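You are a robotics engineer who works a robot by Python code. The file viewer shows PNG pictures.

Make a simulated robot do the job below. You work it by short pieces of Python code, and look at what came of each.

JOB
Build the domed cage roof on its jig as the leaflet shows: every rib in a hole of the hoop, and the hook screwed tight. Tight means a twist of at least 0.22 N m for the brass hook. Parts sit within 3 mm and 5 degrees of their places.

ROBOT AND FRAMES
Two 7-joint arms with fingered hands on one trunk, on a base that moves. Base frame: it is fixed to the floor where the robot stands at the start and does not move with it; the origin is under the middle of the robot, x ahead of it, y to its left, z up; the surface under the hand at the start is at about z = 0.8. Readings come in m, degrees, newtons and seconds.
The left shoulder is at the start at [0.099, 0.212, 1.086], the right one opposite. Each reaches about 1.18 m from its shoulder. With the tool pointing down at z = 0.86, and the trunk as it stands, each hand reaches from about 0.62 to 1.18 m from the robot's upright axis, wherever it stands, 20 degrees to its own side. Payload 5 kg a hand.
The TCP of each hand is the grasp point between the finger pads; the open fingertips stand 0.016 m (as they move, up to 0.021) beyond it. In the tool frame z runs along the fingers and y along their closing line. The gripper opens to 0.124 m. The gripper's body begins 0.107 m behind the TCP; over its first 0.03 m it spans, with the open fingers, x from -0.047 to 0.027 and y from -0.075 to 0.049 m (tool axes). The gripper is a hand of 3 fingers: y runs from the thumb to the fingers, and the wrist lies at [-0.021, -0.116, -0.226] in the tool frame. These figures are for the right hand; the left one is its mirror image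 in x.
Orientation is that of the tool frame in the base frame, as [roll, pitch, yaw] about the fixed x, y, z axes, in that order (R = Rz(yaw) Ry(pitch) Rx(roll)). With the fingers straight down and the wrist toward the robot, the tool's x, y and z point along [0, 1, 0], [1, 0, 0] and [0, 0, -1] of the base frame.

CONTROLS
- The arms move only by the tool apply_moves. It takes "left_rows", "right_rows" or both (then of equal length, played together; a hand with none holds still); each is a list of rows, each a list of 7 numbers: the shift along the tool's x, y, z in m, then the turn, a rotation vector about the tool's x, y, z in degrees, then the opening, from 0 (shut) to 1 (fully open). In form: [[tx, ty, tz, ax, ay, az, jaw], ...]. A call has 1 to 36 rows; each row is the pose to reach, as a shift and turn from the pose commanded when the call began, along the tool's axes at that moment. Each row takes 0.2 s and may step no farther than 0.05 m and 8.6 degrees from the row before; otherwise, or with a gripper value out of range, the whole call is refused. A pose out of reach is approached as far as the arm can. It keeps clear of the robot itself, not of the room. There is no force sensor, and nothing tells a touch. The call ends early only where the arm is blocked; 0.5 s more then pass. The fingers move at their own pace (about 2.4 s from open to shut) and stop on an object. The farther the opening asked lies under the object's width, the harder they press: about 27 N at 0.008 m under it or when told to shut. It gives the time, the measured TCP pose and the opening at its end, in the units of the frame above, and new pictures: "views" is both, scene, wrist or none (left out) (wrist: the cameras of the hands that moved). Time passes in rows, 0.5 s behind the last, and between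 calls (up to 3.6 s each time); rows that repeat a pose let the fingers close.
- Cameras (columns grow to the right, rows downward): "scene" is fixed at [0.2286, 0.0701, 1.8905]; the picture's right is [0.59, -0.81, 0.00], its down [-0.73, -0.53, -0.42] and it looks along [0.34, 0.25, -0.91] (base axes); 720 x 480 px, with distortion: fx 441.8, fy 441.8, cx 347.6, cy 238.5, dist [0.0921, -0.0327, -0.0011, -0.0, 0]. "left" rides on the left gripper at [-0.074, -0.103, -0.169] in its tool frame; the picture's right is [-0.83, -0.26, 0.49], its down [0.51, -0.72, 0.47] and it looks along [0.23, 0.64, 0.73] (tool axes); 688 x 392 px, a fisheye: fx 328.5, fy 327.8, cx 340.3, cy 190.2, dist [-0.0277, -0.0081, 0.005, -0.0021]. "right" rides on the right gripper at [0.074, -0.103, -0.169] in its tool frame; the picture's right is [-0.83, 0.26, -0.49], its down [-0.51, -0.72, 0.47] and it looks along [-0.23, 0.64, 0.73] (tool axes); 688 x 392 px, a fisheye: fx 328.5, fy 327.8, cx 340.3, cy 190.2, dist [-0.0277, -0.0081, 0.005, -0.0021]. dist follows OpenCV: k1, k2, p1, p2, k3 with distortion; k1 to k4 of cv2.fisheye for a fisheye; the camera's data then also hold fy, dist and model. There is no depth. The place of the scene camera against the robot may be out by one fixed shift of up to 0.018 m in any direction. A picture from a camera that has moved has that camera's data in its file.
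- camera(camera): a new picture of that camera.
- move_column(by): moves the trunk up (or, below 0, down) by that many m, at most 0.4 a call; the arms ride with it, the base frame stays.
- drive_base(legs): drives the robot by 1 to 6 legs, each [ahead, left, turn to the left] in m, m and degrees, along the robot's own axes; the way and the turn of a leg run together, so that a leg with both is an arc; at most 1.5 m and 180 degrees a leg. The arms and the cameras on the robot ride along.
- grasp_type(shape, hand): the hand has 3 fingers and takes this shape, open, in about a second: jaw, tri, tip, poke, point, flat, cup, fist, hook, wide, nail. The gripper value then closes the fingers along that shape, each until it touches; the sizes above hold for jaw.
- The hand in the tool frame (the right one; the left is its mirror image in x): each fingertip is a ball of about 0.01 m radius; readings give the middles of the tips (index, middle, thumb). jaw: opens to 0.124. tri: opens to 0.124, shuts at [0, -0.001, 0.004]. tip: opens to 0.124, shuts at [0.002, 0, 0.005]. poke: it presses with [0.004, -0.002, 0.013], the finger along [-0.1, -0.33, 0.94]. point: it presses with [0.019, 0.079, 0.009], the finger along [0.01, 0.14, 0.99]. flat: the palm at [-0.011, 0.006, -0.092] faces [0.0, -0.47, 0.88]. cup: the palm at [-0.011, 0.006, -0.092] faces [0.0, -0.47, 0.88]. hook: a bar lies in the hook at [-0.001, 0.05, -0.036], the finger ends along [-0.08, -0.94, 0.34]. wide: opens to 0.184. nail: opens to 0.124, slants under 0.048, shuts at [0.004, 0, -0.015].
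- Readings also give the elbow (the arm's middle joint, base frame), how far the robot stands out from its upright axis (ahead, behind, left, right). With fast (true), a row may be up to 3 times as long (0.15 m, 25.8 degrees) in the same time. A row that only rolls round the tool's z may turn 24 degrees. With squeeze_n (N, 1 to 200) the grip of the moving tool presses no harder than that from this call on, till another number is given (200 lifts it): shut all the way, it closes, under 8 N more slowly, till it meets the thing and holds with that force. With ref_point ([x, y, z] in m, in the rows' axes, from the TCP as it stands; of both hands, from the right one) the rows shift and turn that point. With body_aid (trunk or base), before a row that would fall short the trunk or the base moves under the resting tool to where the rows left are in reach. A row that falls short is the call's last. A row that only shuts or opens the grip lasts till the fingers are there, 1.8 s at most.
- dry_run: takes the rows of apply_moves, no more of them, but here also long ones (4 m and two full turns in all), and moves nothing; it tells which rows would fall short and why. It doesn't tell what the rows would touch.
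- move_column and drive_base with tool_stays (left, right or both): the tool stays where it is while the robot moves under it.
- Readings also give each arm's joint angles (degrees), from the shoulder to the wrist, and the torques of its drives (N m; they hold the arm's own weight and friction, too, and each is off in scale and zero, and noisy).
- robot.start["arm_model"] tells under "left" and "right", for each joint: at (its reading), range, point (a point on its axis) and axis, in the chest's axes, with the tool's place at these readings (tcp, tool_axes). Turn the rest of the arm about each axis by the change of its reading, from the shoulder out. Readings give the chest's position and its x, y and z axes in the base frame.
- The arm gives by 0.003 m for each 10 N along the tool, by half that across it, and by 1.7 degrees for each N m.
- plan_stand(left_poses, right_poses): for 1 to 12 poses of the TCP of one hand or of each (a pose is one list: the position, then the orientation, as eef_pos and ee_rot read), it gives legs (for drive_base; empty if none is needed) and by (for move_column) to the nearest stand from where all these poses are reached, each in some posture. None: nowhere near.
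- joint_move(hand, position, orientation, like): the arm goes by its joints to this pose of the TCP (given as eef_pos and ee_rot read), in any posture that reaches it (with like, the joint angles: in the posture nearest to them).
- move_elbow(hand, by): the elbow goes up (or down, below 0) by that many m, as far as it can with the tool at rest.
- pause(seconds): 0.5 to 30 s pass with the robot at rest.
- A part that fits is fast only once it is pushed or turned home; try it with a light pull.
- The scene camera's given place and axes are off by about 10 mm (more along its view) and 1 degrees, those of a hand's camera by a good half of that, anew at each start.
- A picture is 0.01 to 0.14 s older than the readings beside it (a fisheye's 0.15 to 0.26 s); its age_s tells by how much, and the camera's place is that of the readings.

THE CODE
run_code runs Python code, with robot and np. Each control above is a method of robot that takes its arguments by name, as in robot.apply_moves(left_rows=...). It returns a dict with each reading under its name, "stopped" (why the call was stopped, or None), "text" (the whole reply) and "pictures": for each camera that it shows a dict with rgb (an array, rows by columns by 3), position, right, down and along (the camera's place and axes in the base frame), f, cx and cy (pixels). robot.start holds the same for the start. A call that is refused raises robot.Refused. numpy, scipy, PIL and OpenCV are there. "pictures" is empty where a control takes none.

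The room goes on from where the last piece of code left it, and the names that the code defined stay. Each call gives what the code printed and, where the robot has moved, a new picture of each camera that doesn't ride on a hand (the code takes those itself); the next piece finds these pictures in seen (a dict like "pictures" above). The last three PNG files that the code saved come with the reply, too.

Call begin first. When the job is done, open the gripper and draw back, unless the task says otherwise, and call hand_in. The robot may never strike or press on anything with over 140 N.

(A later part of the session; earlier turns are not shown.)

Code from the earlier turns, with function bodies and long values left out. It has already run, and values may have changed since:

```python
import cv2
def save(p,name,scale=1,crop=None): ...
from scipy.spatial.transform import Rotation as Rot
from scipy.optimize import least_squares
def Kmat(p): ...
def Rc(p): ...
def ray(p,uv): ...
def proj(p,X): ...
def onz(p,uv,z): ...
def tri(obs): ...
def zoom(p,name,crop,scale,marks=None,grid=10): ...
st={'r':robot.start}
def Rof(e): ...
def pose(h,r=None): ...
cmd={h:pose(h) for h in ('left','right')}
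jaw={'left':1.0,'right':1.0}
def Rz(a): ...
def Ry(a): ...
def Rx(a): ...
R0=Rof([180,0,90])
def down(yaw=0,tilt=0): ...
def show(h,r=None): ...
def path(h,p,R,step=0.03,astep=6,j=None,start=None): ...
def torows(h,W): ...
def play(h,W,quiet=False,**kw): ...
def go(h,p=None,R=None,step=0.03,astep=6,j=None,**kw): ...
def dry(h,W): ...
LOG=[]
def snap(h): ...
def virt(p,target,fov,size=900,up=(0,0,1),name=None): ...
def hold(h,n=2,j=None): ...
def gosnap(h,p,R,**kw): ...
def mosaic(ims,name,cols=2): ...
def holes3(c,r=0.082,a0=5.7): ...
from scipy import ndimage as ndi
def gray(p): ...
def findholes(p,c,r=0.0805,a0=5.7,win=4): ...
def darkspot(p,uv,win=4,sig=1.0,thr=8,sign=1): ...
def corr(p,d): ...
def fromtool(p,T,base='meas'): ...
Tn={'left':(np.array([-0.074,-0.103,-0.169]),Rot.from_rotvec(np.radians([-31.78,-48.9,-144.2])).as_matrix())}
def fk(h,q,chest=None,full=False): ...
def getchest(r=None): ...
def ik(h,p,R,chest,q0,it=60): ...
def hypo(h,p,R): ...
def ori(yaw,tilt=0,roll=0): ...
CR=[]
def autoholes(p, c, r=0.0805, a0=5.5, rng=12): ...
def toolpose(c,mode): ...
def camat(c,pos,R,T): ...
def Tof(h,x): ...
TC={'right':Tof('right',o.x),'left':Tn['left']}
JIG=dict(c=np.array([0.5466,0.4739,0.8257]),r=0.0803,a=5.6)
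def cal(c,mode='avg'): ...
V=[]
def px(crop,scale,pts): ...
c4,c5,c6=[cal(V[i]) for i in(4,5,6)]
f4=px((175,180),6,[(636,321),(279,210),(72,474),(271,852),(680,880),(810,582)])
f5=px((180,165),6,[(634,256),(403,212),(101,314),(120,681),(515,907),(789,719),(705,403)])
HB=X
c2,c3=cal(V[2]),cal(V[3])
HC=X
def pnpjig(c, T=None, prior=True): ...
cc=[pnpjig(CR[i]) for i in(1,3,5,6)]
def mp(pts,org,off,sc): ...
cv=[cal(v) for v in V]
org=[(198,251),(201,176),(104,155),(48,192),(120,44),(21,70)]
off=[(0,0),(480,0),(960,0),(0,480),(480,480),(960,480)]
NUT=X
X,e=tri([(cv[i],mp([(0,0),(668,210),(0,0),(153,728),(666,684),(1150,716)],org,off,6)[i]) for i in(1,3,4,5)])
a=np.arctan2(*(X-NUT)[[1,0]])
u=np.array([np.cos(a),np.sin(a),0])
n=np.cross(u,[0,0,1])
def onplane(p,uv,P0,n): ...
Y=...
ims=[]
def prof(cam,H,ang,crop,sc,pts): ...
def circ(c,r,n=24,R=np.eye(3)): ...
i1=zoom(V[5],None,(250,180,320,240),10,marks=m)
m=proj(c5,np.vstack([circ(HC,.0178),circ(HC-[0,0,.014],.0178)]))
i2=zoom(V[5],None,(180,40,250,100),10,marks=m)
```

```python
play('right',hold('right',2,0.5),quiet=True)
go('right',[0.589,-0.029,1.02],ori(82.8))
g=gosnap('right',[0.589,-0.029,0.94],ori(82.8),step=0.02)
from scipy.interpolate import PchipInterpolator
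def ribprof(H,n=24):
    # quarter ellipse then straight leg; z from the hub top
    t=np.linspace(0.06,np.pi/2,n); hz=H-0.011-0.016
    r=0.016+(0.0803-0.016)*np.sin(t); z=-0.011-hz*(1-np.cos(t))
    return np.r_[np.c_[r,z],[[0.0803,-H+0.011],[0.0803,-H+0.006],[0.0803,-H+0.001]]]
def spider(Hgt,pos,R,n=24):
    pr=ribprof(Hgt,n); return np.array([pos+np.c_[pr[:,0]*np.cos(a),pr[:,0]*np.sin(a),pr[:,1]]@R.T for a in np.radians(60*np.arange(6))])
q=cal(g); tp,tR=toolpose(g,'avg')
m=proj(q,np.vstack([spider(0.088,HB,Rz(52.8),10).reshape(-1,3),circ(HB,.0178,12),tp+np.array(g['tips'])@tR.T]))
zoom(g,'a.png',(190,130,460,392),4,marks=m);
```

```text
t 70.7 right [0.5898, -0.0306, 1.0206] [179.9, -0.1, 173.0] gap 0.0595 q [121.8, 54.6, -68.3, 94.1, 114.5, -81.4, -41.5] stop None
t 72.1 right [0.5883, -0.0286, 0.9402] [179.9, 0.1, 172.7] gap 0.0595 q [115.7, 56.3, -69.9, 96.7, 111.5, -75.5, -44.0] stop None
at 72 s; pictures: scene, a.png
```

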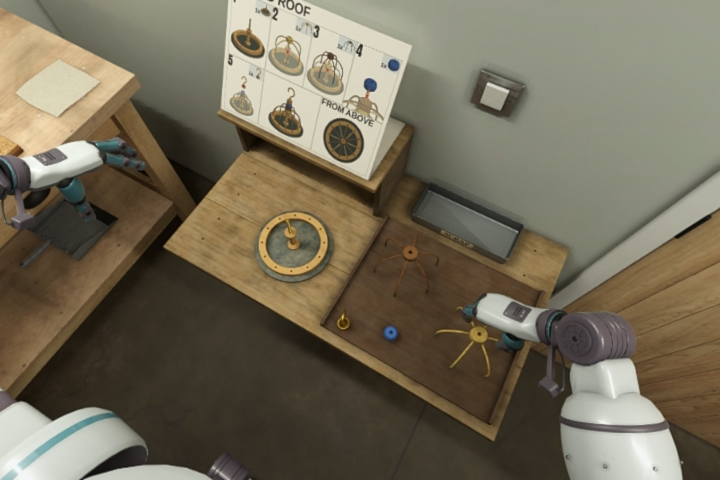

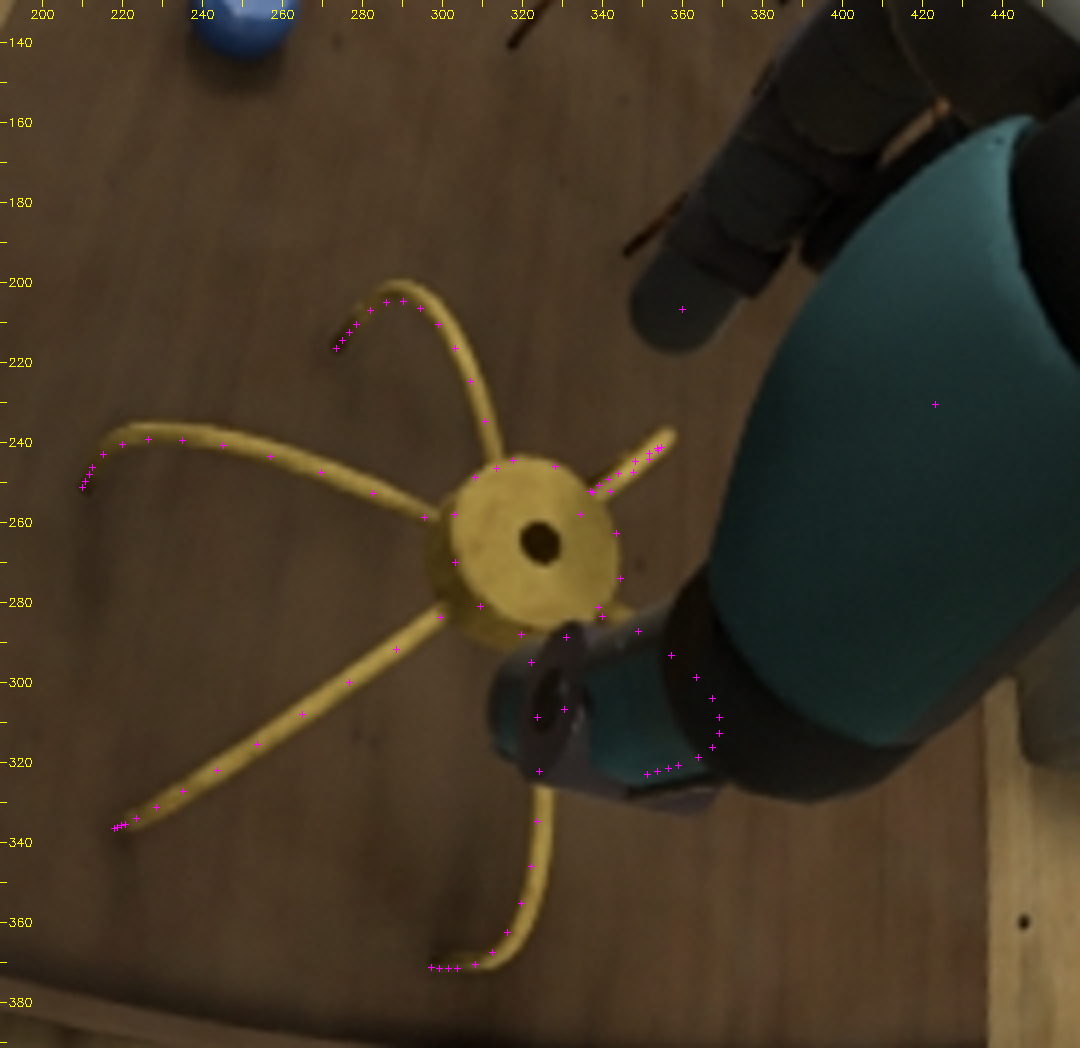

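```python
def ribprof(sh,n=22):
    r0,z0,hz,pw,H=sh
    t=np.linspace(0.16,np.pi/2,n)
    r=r0+(0.0803-r0)*np.sin(t)**pw; z=-z0-hz*(1-np.cos(t)**pw*np.sign(np.cos(t)))
    r=r0+(0.0803-r0)*np.sin(t)**pw; z=-z0-hz*(1-np.abs(np.cos(t))**pw)
    zz=np.linspace(z[-1],-H+0.003,4)[1:]
    return np.r_[np.c_[r,z],np.c_[[0.0803]*3,zz]]
def spider(sh,pos,R):
    pr=ribprof(sh); return np.array([pos+np.c_[pr[:,0]*np.cos(a),pr[:,0]*np.sin(a),pr[:,1]]@R.T for a in np.radians(60*np.arange(6))])
def ridge(cam,pts,rad=0.0019,srch=3.0,maskf=None):
    # pts: (6,n,3). returns list (rib,i,uv,normal)
    im=cam['rgb'].astype(float); out=[]; H,W=im.shape[:2]
    UV=[proj(cam,p) for p in pts]
    for k,uv in enumerate(UV):
        tg=np.gradient(uv,axis=0); ln=np.linalg.norm(tg,axis=1); tg/=ln[:,None]+1e-9
        oth=np.vstack([u for j,u in enumerate(UV) if j!=k])
        for i in range(len(uv)):
            dist=np.linalg.norm(pts[k,i]-cam['position']); w=rad/dist*cam['f']
            seg=np.linalg.norm(pts[k,min(i+1,len(uv)-1)]-pts[k,max(i-1,0)])/2/dist*cam['f']
            if ln[i]<0.45*seg: continue
            if not(10<uv[i,0]<W-10 and 10<uv[i,1]<H-10): continue
            if np.min(np.linalg.norm(oth-uv[i],axis=1))<2*w+4: continue
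            if maskf is not None and maskf(uv[i],pts[k,i]): continue
            n=np.array([-tg[i,1],tg[i,0]]); Lh=srch+w+2.5; s=np.arange(-Lh,Lh+.01,0.25)
            pr=np.mean([np.stack([ndi.map_coordinates(im[...,c],(uv[i]+o*tg[i]+s[:,None]*n)[:,::-1].T,order=1) for c in range(3)],1) for o in(-.8,0,.8)],0)
            best=None
            from scipy.special import erf
            cs=np.arange(-srch,srch+.01,0.1); es=[]
            for c0 in cs:
                m=np.abs(s-c0)<=w+2.5; ss=s[m]-c0
                l=0.5*(1-erf((ss+w)/1.1)); r_=0.5*(1+erf((ss-w)/1.1)); b=1-l-r_
                A=np.c_[l,r_,b,b*ss/w,b*(ss/w)**2*0]; co=np.linalg.lstsq(A[:,:3],pr[m],rcond=None)[0]
                e=np.mean((A[:,:3]@co-pr[m])**2); con=min(np.linalg.norm(co[2]-co[0]),np.linalg.norm(co[2]-co[1]))
                if (co[2]-co[0])@(co[2]-co[1])<0: con=0
                es.append((con/np.sqrt(e+25),con,np.linalg.norm(co[0]-co[1])))
            es=np.array(es); j=es[:,0].argmax()
            if 0<j<len(cs)-1 and es[j,1]>22 and es[j,0]>3: out.append((k,i,uv[i]+cs[j]*n,n))
    return out
def ribres(cam,pts,obs):
    if not obs: return np.zeros(0)
    uv=proj(cam,np.array([pts[k,i] for k,i,_,_ in obs])).reshape(-1,2)
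    return np.sum((uv-np.array([o[2] for o in obs]))*np.array([o[3] for o in obs]),1)
import time; t0=time.time()
shB=np.array([0.016,0.011,0.061,0.9,0.088]); 
camsB=[c4,c5,c6,cal(g)]; hubsB=[darkspot(v,proj(c,HB),4,2.2) for v,c in zip((V[4],V[5],V[6],g),camsB)]; print(hubsB)
feetB=[]
def addfeet(ci,cam,f,H,ang,Hh):
    F=proj(cam,np.array([H+[0.0803*np.cos(a),0.0803*np.sin(a),-Hh] for a in np.radians(ang+60*np.arange(6))]))
    return [(ci,int(np.linalg.norm(F-u,axis=1).argmin()),u) for u in f if not np.isnan(u[0])]
feetB=addfeet(1,c5,f5[1:],HB,52.8,.088)+addfeet(0,c4,f4[1:],HB,52.8,.088)+addfeet(3,camsB[3],px((190,130),4,[(336,349),(86,490),(434,966)]),HB,52.8,.088)
def fitshape(cams,hubs,feet,sh,H,ang,iters=2):
    x=np.r_[sh,H,ang,np.zeros(6*len(cams))]
    for it in range(iters):
        obs=[ridge(corr(c,x[9+6*i:15+6*i]),spider(x[:5],x[5:8],Rz(x[8])),srch=4 if it==0 else 2) for i,c in enumerate(cams)]
        def res(x):
            pts=spider(x[:5],x[5:8],Rz(x[8])); out=[]
            cs=[corr(c,x[9+6*i:15+6*i]) for i,c in enumerate(cams)]
            for i,c in enumerate(cs):
                d=x[9+6*i:15+6*i]
                out+= [ribres(c,pts,obs[i])/0.3,(proj(c,x[5:8])-hubs[i])/0.15,d[:3]/0.001,d[3:]/0.003]
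            for ci,k,u in feet:
                f=pts[k,-1].copy(); f[2]=x[7]-x[4]; out.append((proj(cs[ci],f)-u)/0.5)
            return np.concatenate(out+[[(x[0]-0.016)/0.003]])
        o=least_squares(res,x,loss='soft_l1',x_scale='jac'); x=o.x
        print([len(o_) for o_ in obs],x[:9],np.median(np.abs(o.fun)))
    return x,obs
x,obs=fitshape(camsB,hubsB,feetB,shB,HB,52.8); shB=x[:5]; HB=x[5:8]; aB=x[8]; print(x[9:].reshape(-1,6),time.time()-t0)
q=corr(camsB[3],x[27:33]); zoom(g,'a.png',(190,130,460,392),4,marks=proj(q,spider(shB,HB,Rz(aB)).reshape(-1,3)))
print('hub in tool',toolpose(g,'avg')[1].T@(HB-toolpose(g,'avg')[0]))
```

```text
[array([280.8423, 233.3602]), array([285.5613, 207.2835]), array([270.5234, 245.5607]), array([323.012 , 263.4045])]
[110, 98, 86, 76] [ 0.0134  0.0107  0.0506  0.9747  0.0874  0.59   -0.0271  0.8996 53.1051] 0.37920794835444027
[114, 108, 91, 79] [ 0.0174  0.0109  0.0492  1.0355  0.0875  0.5899 -0.0271  0.8995 53.1177] 0.3598465089429237
[[-0.0007  0.0003 -0.0001  0.0009  0.0001  0.0006]
 [-0.0002 -0.0008 -0.0003 -0.0009 -0.0047  0.0001]
 [ 0.     -0.0003 -0.0002  0.0014  0.0023  0.0005]
 [ 0.0005  0.0017  0.0001  0.0048 -0.0016  0.0031]] 24.902973651885986
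hub in tool [-0.0014  0.0022  0.0407]
at 72 s; pictures: a.png
```

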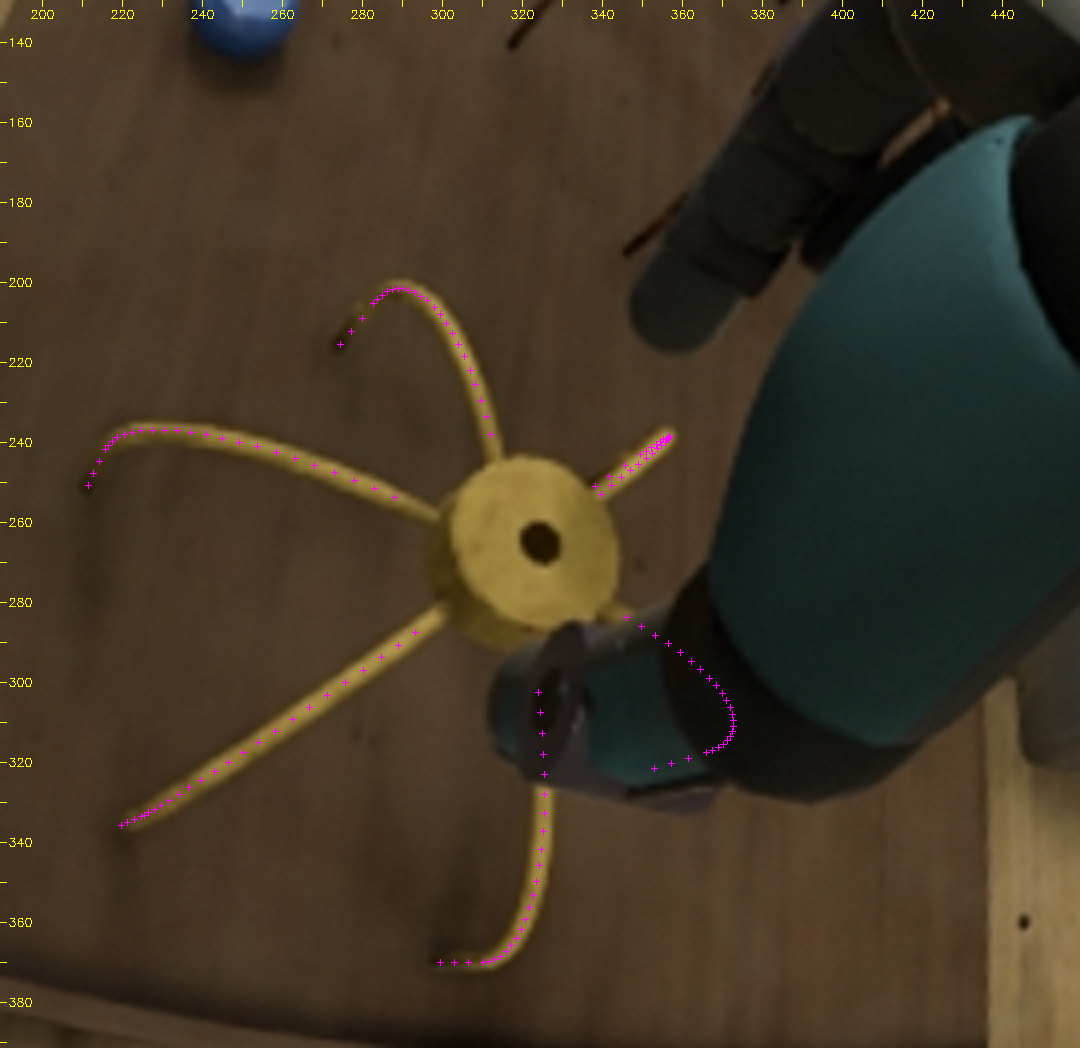

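```python
def bore(p,uv,r):
    # centroid of a dark bore of radius about r px
    g=gray(p); c=np.array(uv,float)
    yy,xx=np.mgrid[:g.shape[0],:g.shape[1]]
    for it in range(6):
        d=np.hypot(xx-c[0],yy-c[1]); m=d<r+2.5; ring=(d>r+1.5)&(d<r+3.5)
        hi=np.median(g[ring]); lo=np.percentile(g[m],8)
        w=np.clip(((hi-g)/(hi-lo)-0.25)/0.5,0,1)*m
        c=np.array([(w*xx).sum(),(w*yy).sum()])/w.sum()
    return c
print(bore(g,(324,265),5))
Rg=ori(83.1)
pg=np.array([0.5899,-0.0275,0.8968])-Rg@np.array([0.0008,-0.0003,0])
g2_=gosnap('right',pg,Rg,step=0.008)
zoom(g2_,'a.png',(190,130,460,392),4,marks=proj(cal(g2_),spider(shB,HB,Rz(aB)).reshape(-1,3)));
```

```text
[324.7917 265.3096]
t 73.8 right [0.5904, -0.0287, 0.8976] [-180.0, 0.0, 173.2] gap 0.0595 q [112.9, 56.3, -71.2, 96.7, 110.4, -72.7, -46.3] stop None
at 74 s; pictures: scene, a.png
```

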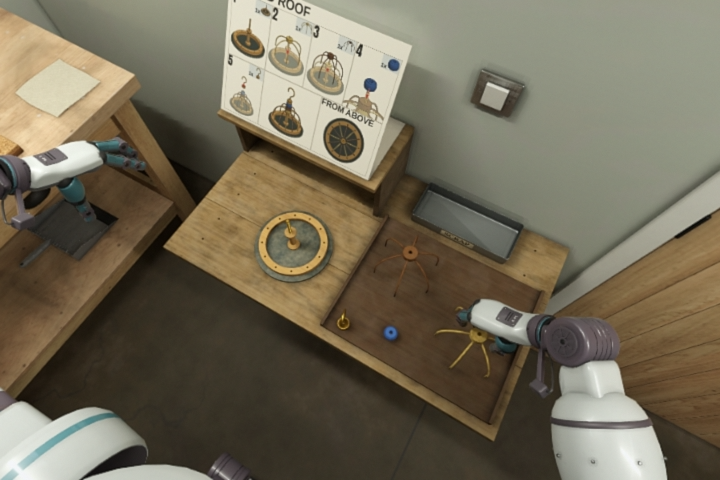

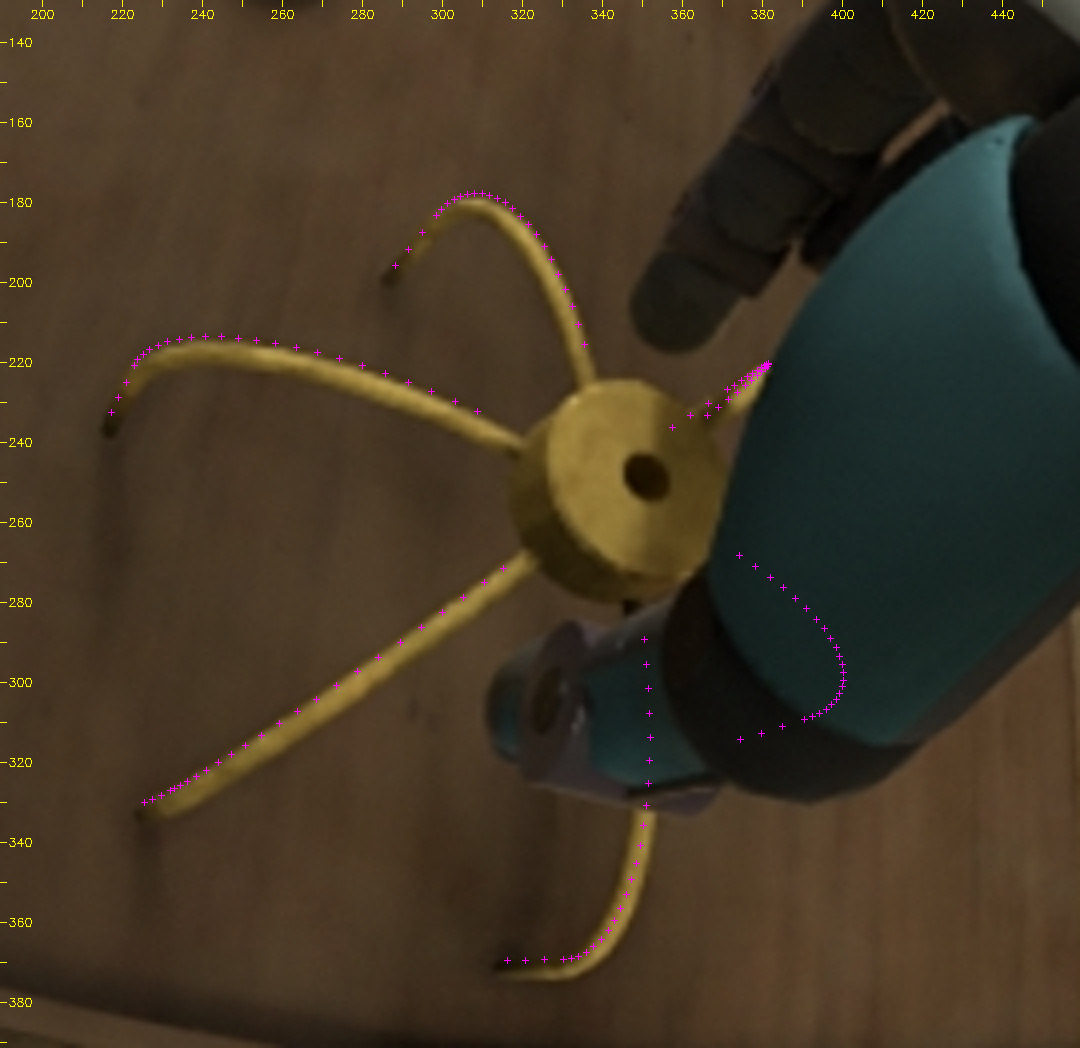

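```python
def toolcam(c): return camat(c,np.zeros(3),np.eye(3),TC[c['h']])
from matplotlib.path import Path as MPath
```

```text
Traceback (most recent call last):
  File "code30", line 3, in <module>
    from matplotlib.path import Path as MPath
ModuleNotFoundError: No module named 'matplotlib'
at 74 s; pictures: none, as the robot has not moved
```

```python
def toolcam(c): return camat(c,np.zeros(3),np.eye(3),TC[c['h']])
HANDPOLY=np.array([(308,300),(314,272),(335,262),(358,262),(366,240),(345,215),(345,200),(385,130),(430,80),(688,80),(688,392),(380,392),(372,340),(318,332)],np.float32)
def handmask(uv,X): return cv2.pointPolygonTest(HANDPOLY,(float(uv[0]),float(uv[1])),True)>-4
def fitpose(cams,sh,pos,R,hubs,masks,iters=3,srch=5,level=None,feet=()):
    x=np.zeros(6)
    P_=lambda x:(pos+x[:3],Rot.from_rotvec(x[3:]).as_matrix()@R)
    for it in range(iters):
        obs=[ridge(c,spider(sh,*P_(x)),srch=srch if it==0 else 2,maskf=m) for c,m in zip(cams,masks)]
        def res(x):
            p,Q=P_(x); pts=spider(sh,p,Q); out=[x[:3]/0.01,x[3:]/0.1]
            for c,o_,h in zip(cams,obs,hubs):
                out.append(ribres(c,pts,o_)/0.3)
                if h is not None: out.append((proj(c,p)-h)/0.1)
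            for ci,k,u in feet:
                a=np.radians(60*k); out.append((proj(cams[ci],p+Q@[0.0803*np.cos(a),0.0803*np.sin(a),-sh[4]])-u)/0.3)
            if level is not None: out.append((Q[:,2]-level)/0.002)
            return np.concatenate(out)
        o=least_squares(res,x,loss='soft_l1',x_scale='jac'); x=o.x
    print('n',[len(o_) for o_ in obs],'med',np.median(np.abs(o.fun)).round(2),'sd',np.sqrt(np.diag(np.linalg.inv(o.jac.T@o.jac)))*[1e3,1e3,1e3,57,57,57])
    return P_(x)
def desc(p,Q): return 'pos %s tilt(x,y) %s yaw %.2f'%(p,np.degrees(Q[:2,2]).round(2),np.degrees(np.arctan2(Q[1,0],Q[0,0])))
tp,tR=toolpose(g2_,'avg')
hb=bore(g2_,(351,249),6)
pT,QT=fitpose([toolcam(g2_)],shB,tR.T@(HB-tp),tR.T@Rz(aB),[hb],[handmask]); print(desc(pT,QT)); print(desc(tp+tR@pT,tR@QT))
pT,QT=fitpose([toolcam(g2_)],shB,pT,QT,[hb],[handmask],1,2,level=tR.T@[0,0,1]); print(desc(pT,QT))
print(g2_['tips'])
```

```text
n [67] med 0.36 sd [0.181  0.2036 0.271  0.1589 0.1466 0.0741]
pos [ 0.0001  0.0001 -0.0012] tilt(x,y) [0.2  0.13] yaw 120.07
pos [ 0.5904 -0.0288  0.8982] tilt(x,y) [-0.22  0.17] yaw 53.19
n [67] med 0.44 sd [0.1603 0.1905 0.2558 0.1173 0.1196 0.0716]
pos [ 0.      0.0001 -0.0012] tilt(x,y) [0.14 0.1 ] yaw 120.04
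[[-0.0001, 0.04, 0.0048], [-0.0135, -0.0039, -0.0568], [-0.0004, -0.0411, 0.0035]]
at 74 s; pictures: none, as the robot has not moved
```

```python
go('right',cmd['right'][0]-[0,0,0.001])
play('right',hold('right',1,0.34)+hold('right',2,0.34),squeeze_n=20)
play('right',hold('right',6,0.0)); print(st['r']['right_fingertips'])
g3_=snap('right')
g4_=gosnap('right',cmd['right'][0]+[0,0,0.04],cmd['right'][1],step=0.008); print(st['r']['right_fingertips'])
for c in(g3_,g4_):
    hb=bore(c,proj(toolcam(c),pT),6)
    p_,Q_=fitpose([toolcam(c)],shB,pT,QT,[hb],[handmask]); print(desc(p_,Q_))
pT,QT=p_,Q_
zoom(g4_,'a.png',(190,130,460,392),4,marks=np.vstack([hb,proj(toolcam(g4_),spider(shB,pT,QT).reshape(-1,3))]));
```

```text
t 74.3 right [0.5899, -0.0283, 0.8959] [-180.0, 0.0, 173.2] gap 0.0595 q [112.9, 56.3, -71.2, 96.7, 110.3, -72.6, -46.3] stop None
t 75.7 right [0.59, -0.0283, 0.8961] [-180.0, 0.0, 173.2] gap 0.0408 q [112.9, 56.3, -71.2, 96.7, 110.3, -72.6, -46.3] stop None
t 77.7 right [0.5899, -0.0283, 0.896] [179.9, 0.0, 173.2] gap 0.0268 q [112.9, 56.3, -71.2, 96.7, 110.3, -72.6, -46.3] stop None
[[0.0012, 0.0219, 0.0049], [-0.0125, -0.0028, -0.0704], [0.0002, -0.026, 0.0025]]
t 79.2 right [0.5902, -0.0292, 0.9361] [-180.0, 0.0, 173.2] gap 0.0263 q [115.1, 55.8, -69.4, 96.3, 111.2, -75.8, -44.5] stop None
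[[0.0012, 0.0219, 0.0049], [-0.0117, -0.0034, -0.0712], [0.0002, -0.026, 0.0025]]
n [67] med 0.34 sd [0.1624 0.1851 0.2419 0.1379 0.1338 0.0712]
pos [ 0.0007 -0.001  -0.0033] tilt(x,y) [0.05 0.24] yaw 119.17
n [72] med 0.36 sd [0.1588 0.193  0.2497 0.1278 0.1386 0.0592]
pos [ 0.0011 -0.0013 -0.0039] tilt(x,y) [-0.18  0.42] yaw 119.82
at 79 s; pictures: scene, a.png
```

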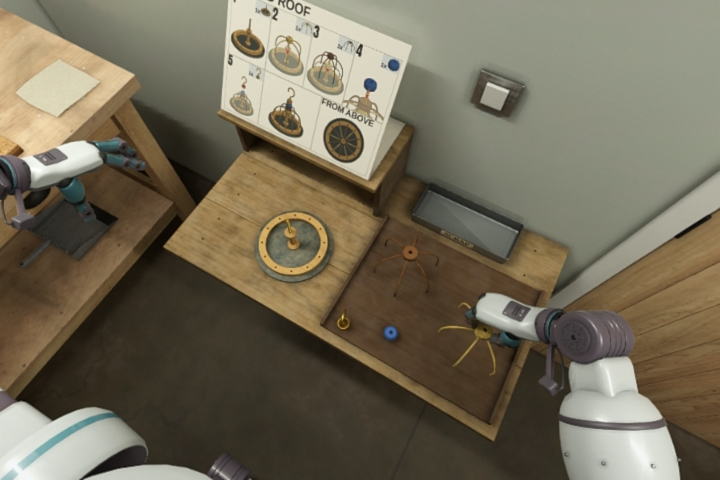

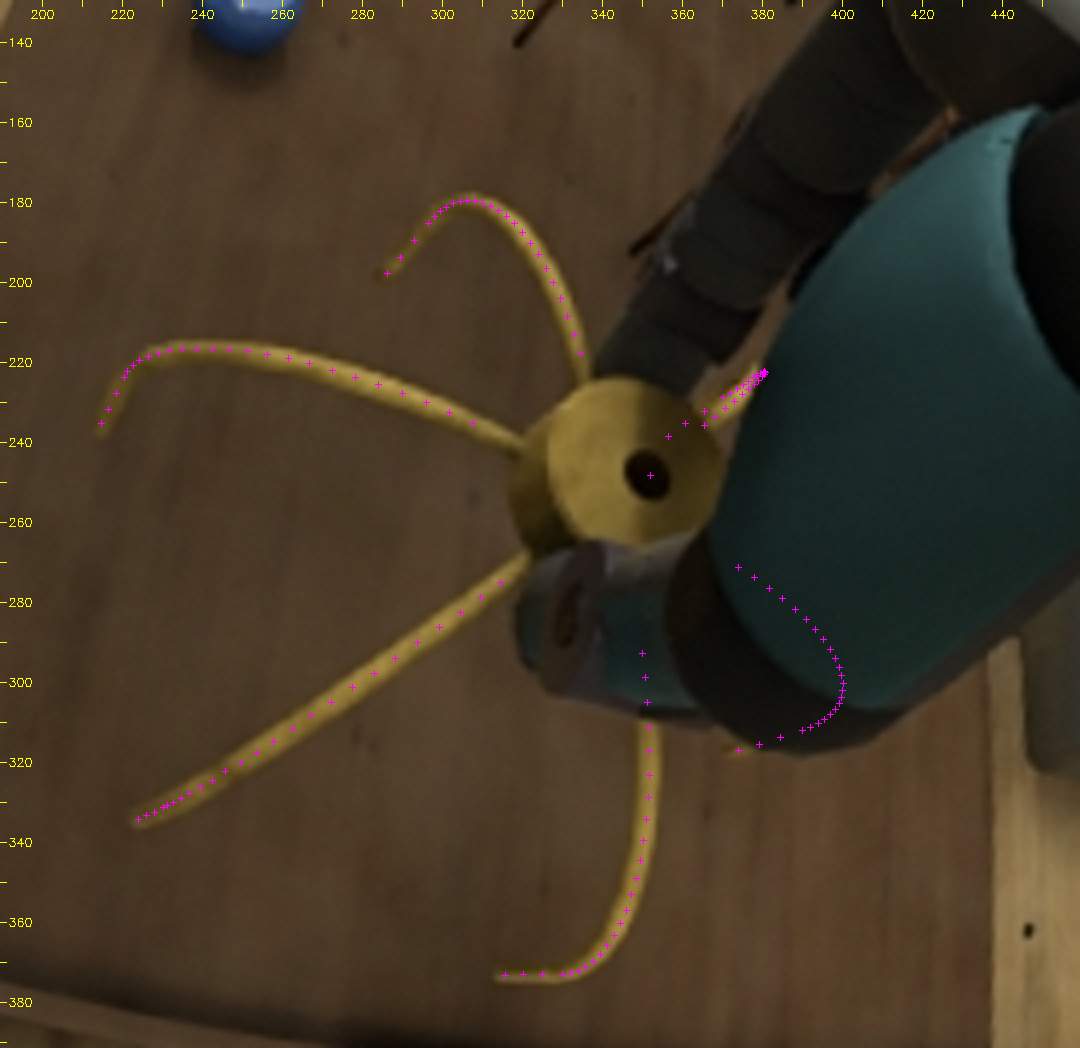

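```python
go('right',cmd['right'][0]*[1,1,0]+[0,0,1.075],step=0.02)
rng=np.random.default_rng(0)
boxL=np.array([[x,y,z] for x in(-0.036,0.037) for y in(-0.065,0,0.055) for z in(-0.159,-0.08,-0.013)]+[[-0.074-0.015,-0.103,-0.169],[0.021,-0.116,-0.226]])
tg=np.array([0.5466,0.474,0.89]); cands=[]
key=np.vstack([circ([0.5466,0.474,0.826],0.085,8),[[0.5466,0.474,0.99]]])
for i in range(40000):
    R=ori(rng.uniform(-75,0),rng.uniform(10,70),rng.uniform(-40,40))
    az=np.radians(rng.uniform(-75,-45)); el=np.radians(rng.uniform(15,28)); d=rng.uniform(0.2,0.32)
    cp_=tg-d*np.array([np.cos(az)*np.cos(el),np.sin(az)*np.cos(el),-np.sin(el)])
    p=cp_-R@Tn['left'][0]; B=p+boxL@R.T
    if np.hypot(*(B-tg)[:,:2].T).min()<0.145 or B[:,2].min()<0.85 or B[:,0].max()>0.66: continue
    uv=proj(hypo('left',p,R),key)
    if uv[:,0].min()<370 or uv[:,0].max()>640 or uv[:,1].min()<20 or uv[:,1].max()>370: continue
    cands.append((d,p,R,np.degrees(az),np.degrees(el),uv.mean(0)))
cands.sort(key=lambda c:c[0]); print(len(cands)); good=[]
for c in cands[:80]:
    q,e,m=ik('left',c[1],c[2],getchest(),st['r']['left_joint angles'],40)
    if e<1e-3 and m>8: good.append(c); print(round(c[0],3),c[1],Rot.from_matrix(c[2]@R0.T).as_euler('xyz',degrees=True).round(),round(c[3]),round(c[4]),c[5].round(),round(m),fk('left',q,None,True)[2][3])
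    if len(good)>12: break
```

```text
t 81.1 right [0.5913, -0.0281, 1.0733] [179.9, 0.0, 173.2] gap 0.0261 q [125.8, 52.7, -67.1, 91.6, 115.9, -85.3, -39.7] stop None
95
0.264 [0.5901 0.6519 0.8782] [-19. -25. -13.] -58 25 [553. 209.] 33 [0.0041 0.8862 1.118 ]
0.269 [0.5842 0.6425 0.9013] [-32. -40.  -1.] -52 19 [550. 279.] 35 [-0.0205  0.7643  0.7841]
0.273 [0.6025 0.6392 0.9192] [-21. -36. -16.] -58 25 [554. 263.] 39 [-0.0015  0.8403  0.9002]
0.277 [0.5958 0.6493 0.8894] [-31. -26.  -7.] -62 26 [546. 259.] 42 [-0.0067  0.8662  0.9649]
0.279 [0.5954 0.662  0.8869] [-25. -23. -10.] -62 27 [559. 232.] 26 [0.0086 0.8857 1.1166]
0.284 [0.5622 0.6613 0.8977] [-25. -26.  -3.] -52 27 [549. 240.] 32 [-0.0507  0.8583  0.935 ]
0.285 [0.549 0.664 0.89 ] [-21. -24.  -4.] -49 27 [545. 212.] 30 [-0.0587  0.8666  0.9584]
0.285 [0.5579 0.6491 0.9003] [-21. -25. -10.] -51 28 [529. 225.] 33 [-0.0435  0.8709  0.973 ]
0.289 [0.5941 0.6511 0.9127] [-28. -43. -12.] -58 17 [552. 270.] 42 [0.0122 0.7627 0.7874]
0.289 [0.5646 0.6519 0.9277] [-25. -45.  -5.] -48 19 [552. 279.] 31 [-0.0308  0.7521  0.7704]
0.292 [0.5579 0.6541 0.8804] [-25. -20. -13.] -57 26 [518. 205.] 39 [-0.0244  0.8782  1.0053]
0.293 [0.5974 0.6485 0.9137] [-34. -45. -11.] -60 16 [546. 286.] 45 [0.0294 0.7403 0.7682]
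0.294 [0.5741 0.6668 0.8979] [-21. -38. -12.] -54 17 [555. 227.] 37 [-0.0259  0.7919  0.8169]
at 81 s; pictures: scene
```

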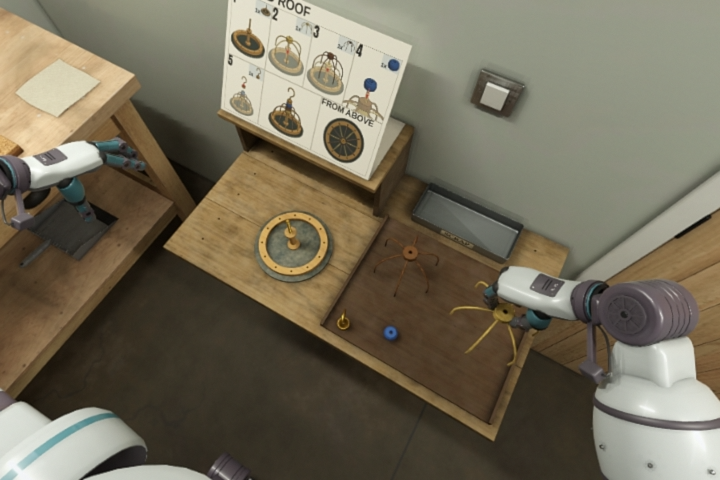

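```python
r=robot.grasp_type(shape='fist',hand='left'); st['r']=r; print(r['left_fingertips'],r['left_finger_gap'])
pLv,RLv=np.array([0.575,0.645,0.91]),ori(-16,30,-20)
print(proj(hypo('left',pLv,RLv),key).round(), hypo('left',pLv,RLv)['position'])
W=path('left',pLv+[-0.03,0.02,0.08],RLv); W+=path('left',pLv,RLv,0.02,start=W[-1][:2]); dry('left',W)
play('left',W+[W[-1]]*2); print(st['r']['left_elbow'],st['r']['stands out'])
l=snap('left'); save(l,'a.png',2)
```

```text
[[-0.0098, -0.0038, -0.0599], [0.0144, -0.0093, -0.0676], [-0.0422, 0.0368, -0.0245]] 0.0
[[474. 226.]
 [448. 261.]
 [472. 304.]
 [547. 319.]
 [608. 286.]
 [612. 240.]
 [575. 213.]
 [523. 209.]
 [519.  70.]] [0.3975 0.6837 1.018 ]
every row is in reach
left fingertips at the last pose, as now bent (base frame): [[0.546, 0.664, 0.96], [0.55, 0.689, 0.956], [0.578, 0.611, 0.96]]
t 85.8 left [0.5767, 0.6446, 0.9092] [148.4, 16.9, 63.6] gap 0.0 q [28.8, 83.3, 2.0, 106.8, 122.4, -24.4, -25.1] stop None
[-0.0266, 0.8855, 1.0527] [0.807, 0.294, 0.769, 0.663]
at 86 s; pictures: scene, a.png
```

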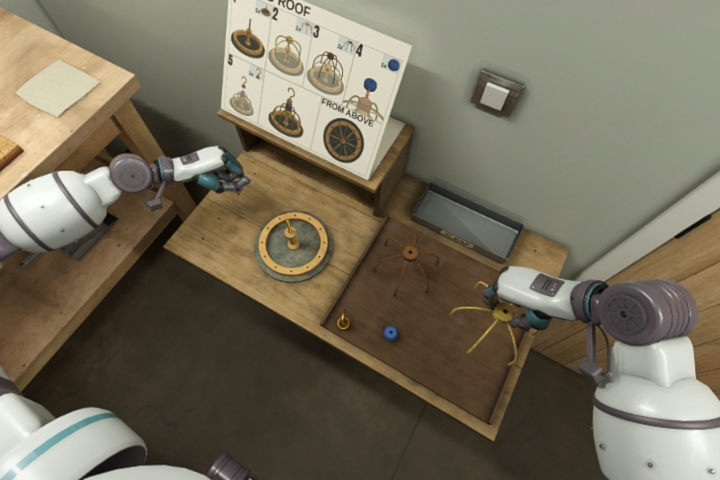

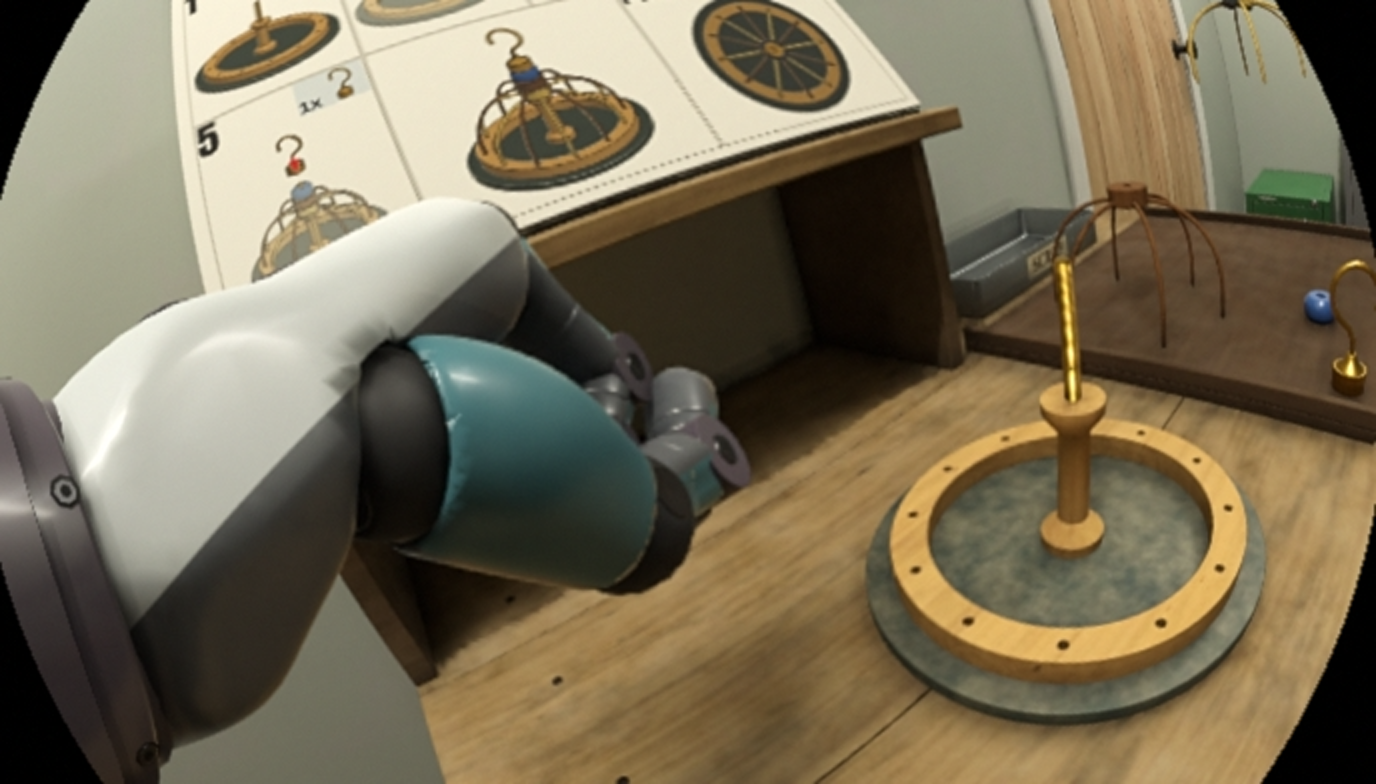

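```python
def toolfor(p,Q,pT,QT):
    R=Q@QT.T; return p-R@pT,R
JC=JIG['c']
p1,R1=toolfor(np.r_[JC[:2],1.078],Rz(35.6),pT,QT)
print(Rot.from_matrix(R1).as_euler('xyz',degrees=True))
W=path('right',p1,R1,0.025); dry('right',W); play('right',W)
p2,R2=toolfor(np.r_[JC[:2],0.972],Rz(35.6),pT,QT)
g=gosnap('right',p2,R2,step=0.012); l=snap('left')
zoom(g,'a.png',(170,130,440,392),4); zoom(l,'b.png',(420,50,650,370),3);
```

```text
[179.5752   0.1755 155.4149]
every row is in reach
right fingertips at the last pose, as now bent (base frame): [[0.556, 0.495, 1.07], [0.558, 0.466, 1.145], [0.537, 0.451, 1.071]]
t 90.6 right [0.5478, 0.4732, 1.0766] [179.6, 0.2, 155.3] gap 0.0261 q [133.5, 9.4, -77.1, 88.5, 87.9, -68.5, 16.3] stop None
t 93.0 right [0.5469, 0.4762, 0.9672] [179.5, 0.3, 155.5] gap 0.0261 q [128.6, 11.0, -84.4, 92.6, 82.2, -60.4, 18.8] stop None
at 93 s; pictures: scene, a.png, b.png
```

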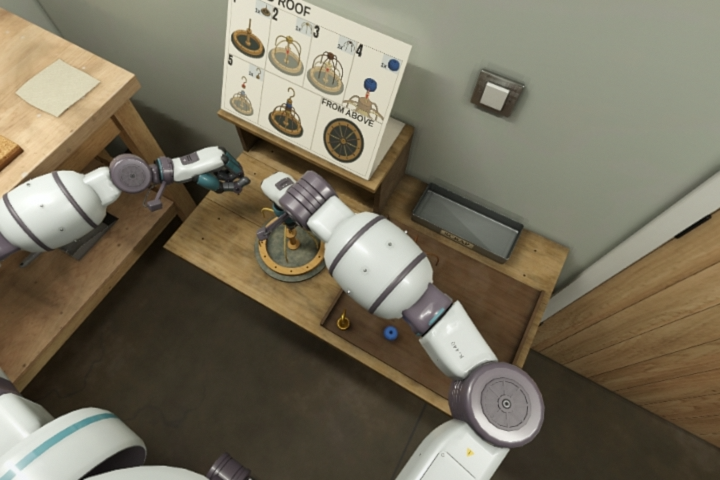

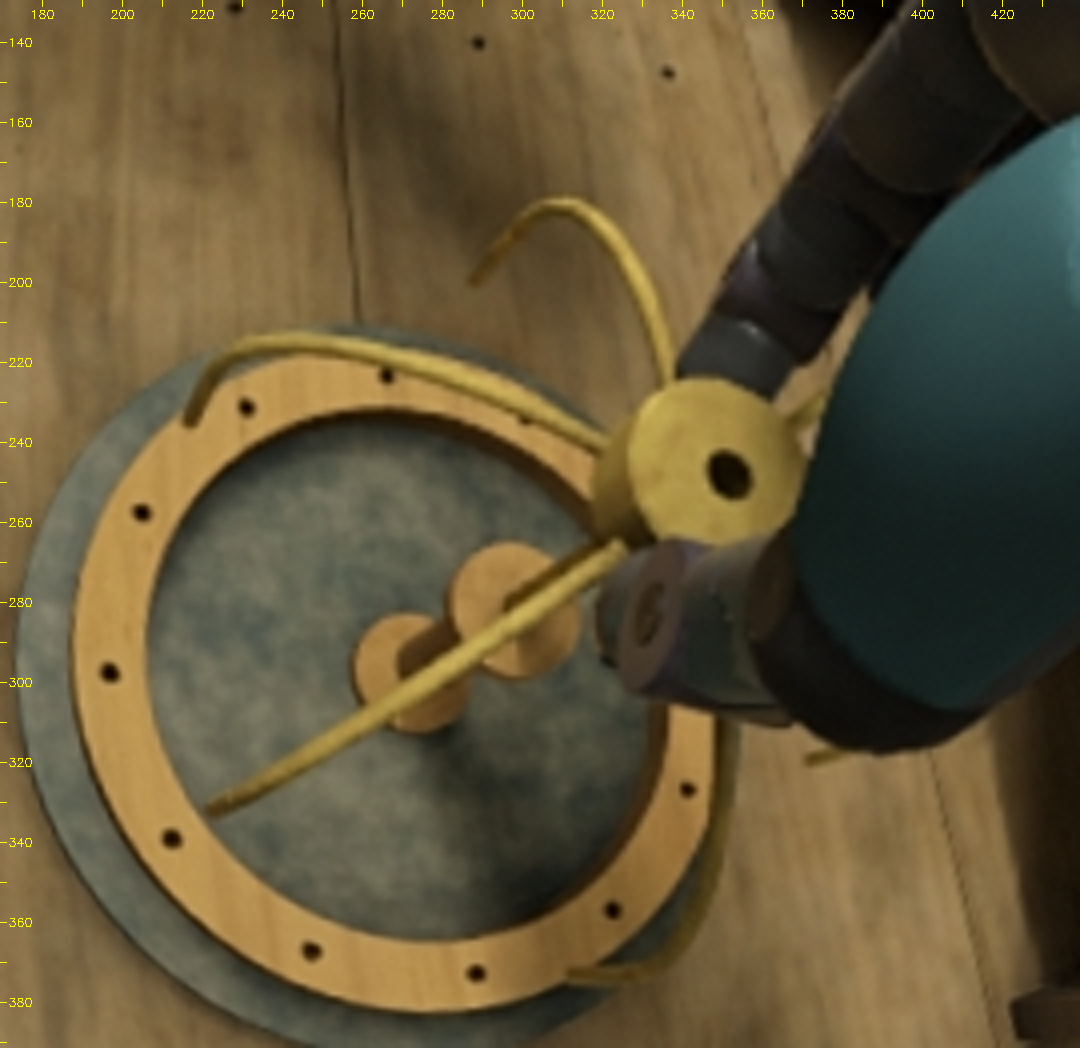

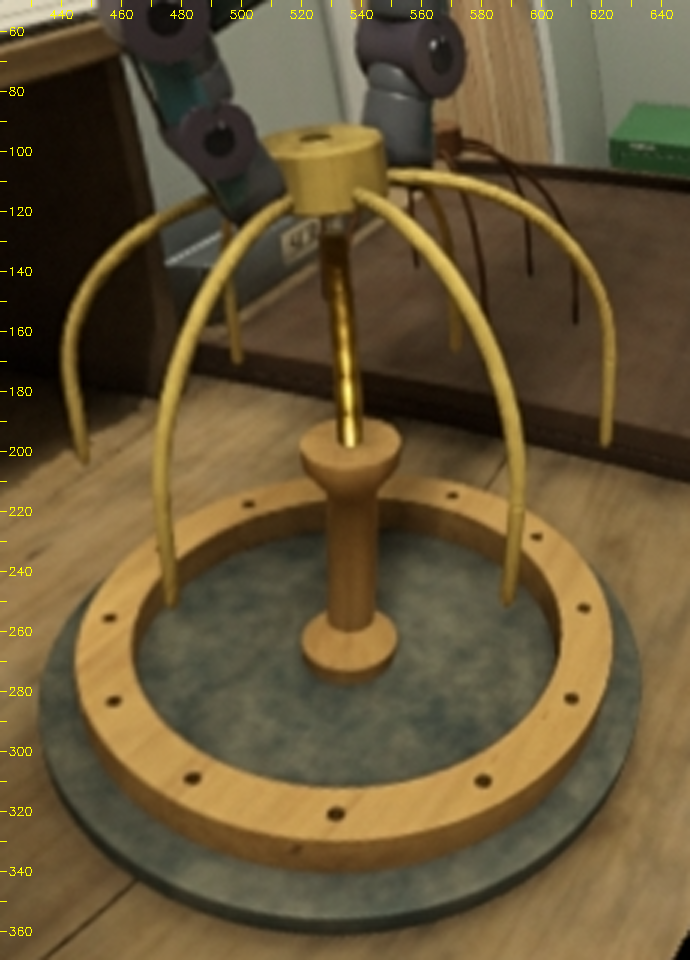

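```python
PIN=np.array([0.5465,0.4741,0.9457])
def getholes(c,cam,rng=10,sig=1.3):
    H=holes3(JIG['c'],JIG['r'],JIG['a']); uv=proj(cam,H); darkspot(c,(50,50),2,sig)
    d=np.clip(ndi.maximum_filter(c[('dog',sig)],3),0,25); best=None
    for dx in range(-rng,rng+1):
        for dy in range(-rng,rng+1):
            v=ndi.map_coordinates(d,(uv+[dx,dy])[:,::-1].T,order=1).sum()
            if best is None or v>best[0]: best=(v,dx,dy)
    out={}
    for k,u in enumerate(uv+best[1:]):
        q=darkspot(c,u,3,sig)
        if q is not None: out[k]=q
    return out
def jigcam(c,cam=None,extra=(),pr=(0.002,0.004),rng=10,skip=(),tol=0.35):
    cam=cam or cal(c); out={k:v for k,v in getholes(c,cam,rng).items() if k not in skip}; H=holes3(JIG['c'],JIG['r'],JIG['a'])
    while True:
        k=list(out); U=np.array([out[i] for i in k])
        def res(x):
            q=corr(cam,x)
            return np.concatenate([(proj(q,H[k])-U).ravel()/0.08]+[(proj(q,X)-u)/s for X,u,s in extra]+[x[:3]/pr[0],x[3:]/pr[1]])
        o=least_squares(res,np.zeros(6),x_scale='jac',loss='soft_l1')
        e=np.linalg.norm(o.fun[:2*len(k)].reshape(-1,2),axis=1)*0.08
        if e.max()>tol and len(k)>3: del out[k[e.argmax()]]
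        else: break
    print('holes',k,'rms',np.sqrt((e**2).mean()).round(3),'corr',o.x); c['holes']=out
    return corr(cam,o.x)
l0=LOG[l['id']-2]; print(l0['h'])
cl0=jigcam(l0,pr=(0.01,0.01),rng=20)
zoom(l0,'a.png',(490,110,580,290),6,marks=proj(cl0,np.vstack([PIN,circ(PIN,.0035,8),circ([0.5465,0.4741,0.8864],.0138,12)])))
cl=jigcam(l,dict(cl0,rgb=l['rgb']),pr=(0.0005,0.001),rng=3); cr=jigcam(g)
pw,Qw=fitpose([cr,cl],shB,np.r_[JC[:2],0.972],Rz(35.6),[bore(g,(352,248),6),None],[handmask,lambda uv,X:uv[1]<118 and 490<uv[0]<550]); print(desc(pw-np.r_[JC[:2],0],Qw))
for cam,h,m in((cr,bore(g,(352,248),6),handmask),(cl,None,lambda uv,X:uv[1]<118 and 490<uv[0]<550)):
    a_,b_=fitpose([cam],shB,pw,Qw,[h],[m],1,2); print(desc(a_-np.r_[JC[:2],0],b_))
zoom(l,'b.png',(420,70,650,340),4,marks=proj(cl,np.vstack([spider(shB,pw,Qw).reshape(-1,3),circ(pw,.0178,16),circ(pw-[0,0,.014],.0178,16),PIN])));
```

```text
left
holes [0, 1, 2, 3, 5, 6, 7, 8, 9, 11] rms 0.103 corr [ 0.0033 -0.0051  0.002  -0.0042 -0.0047 -0.0025]
holes [1, 2, 3, 5, 6, 7, 8, 9, 11] rms 0.095 corr [ 0.0005  0.001   0.0006 -0.0013 -0.001   0.0003]
holes [3, 4, 5, 6, 7, 8, 9, 10, 11] rms 0.154 corr [ 0.0009  0.0011 -0.0001  0.001  -0.0007  0.0012]
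n [50, 85] med 0.92 sd [0.0762 0.1324 0.0754 0.1234 0.0808 0.0596]
pos [0.0009 0.001  0.9705] tilt(x,y) [0.23 0.02] yaw 34.02
n [51] med 0.66 sd [1.0257 0.6422 1.5142 0.3048 0.3031 0.1987]
pos [0.0012 0.0007 0.9699] tilt(x,y) [ 1.27 -0.45] yaw 34.11
n [85] med 0.53 sd [0.2112 0.2686 0.0754 0.1522 0.1354 0.0647]
pos [0.0014 0.0007 0.9705] tilt(x,y) [0.23 0.28] yaw 34.09
at 93 s; pictures: a.png, b.png
```

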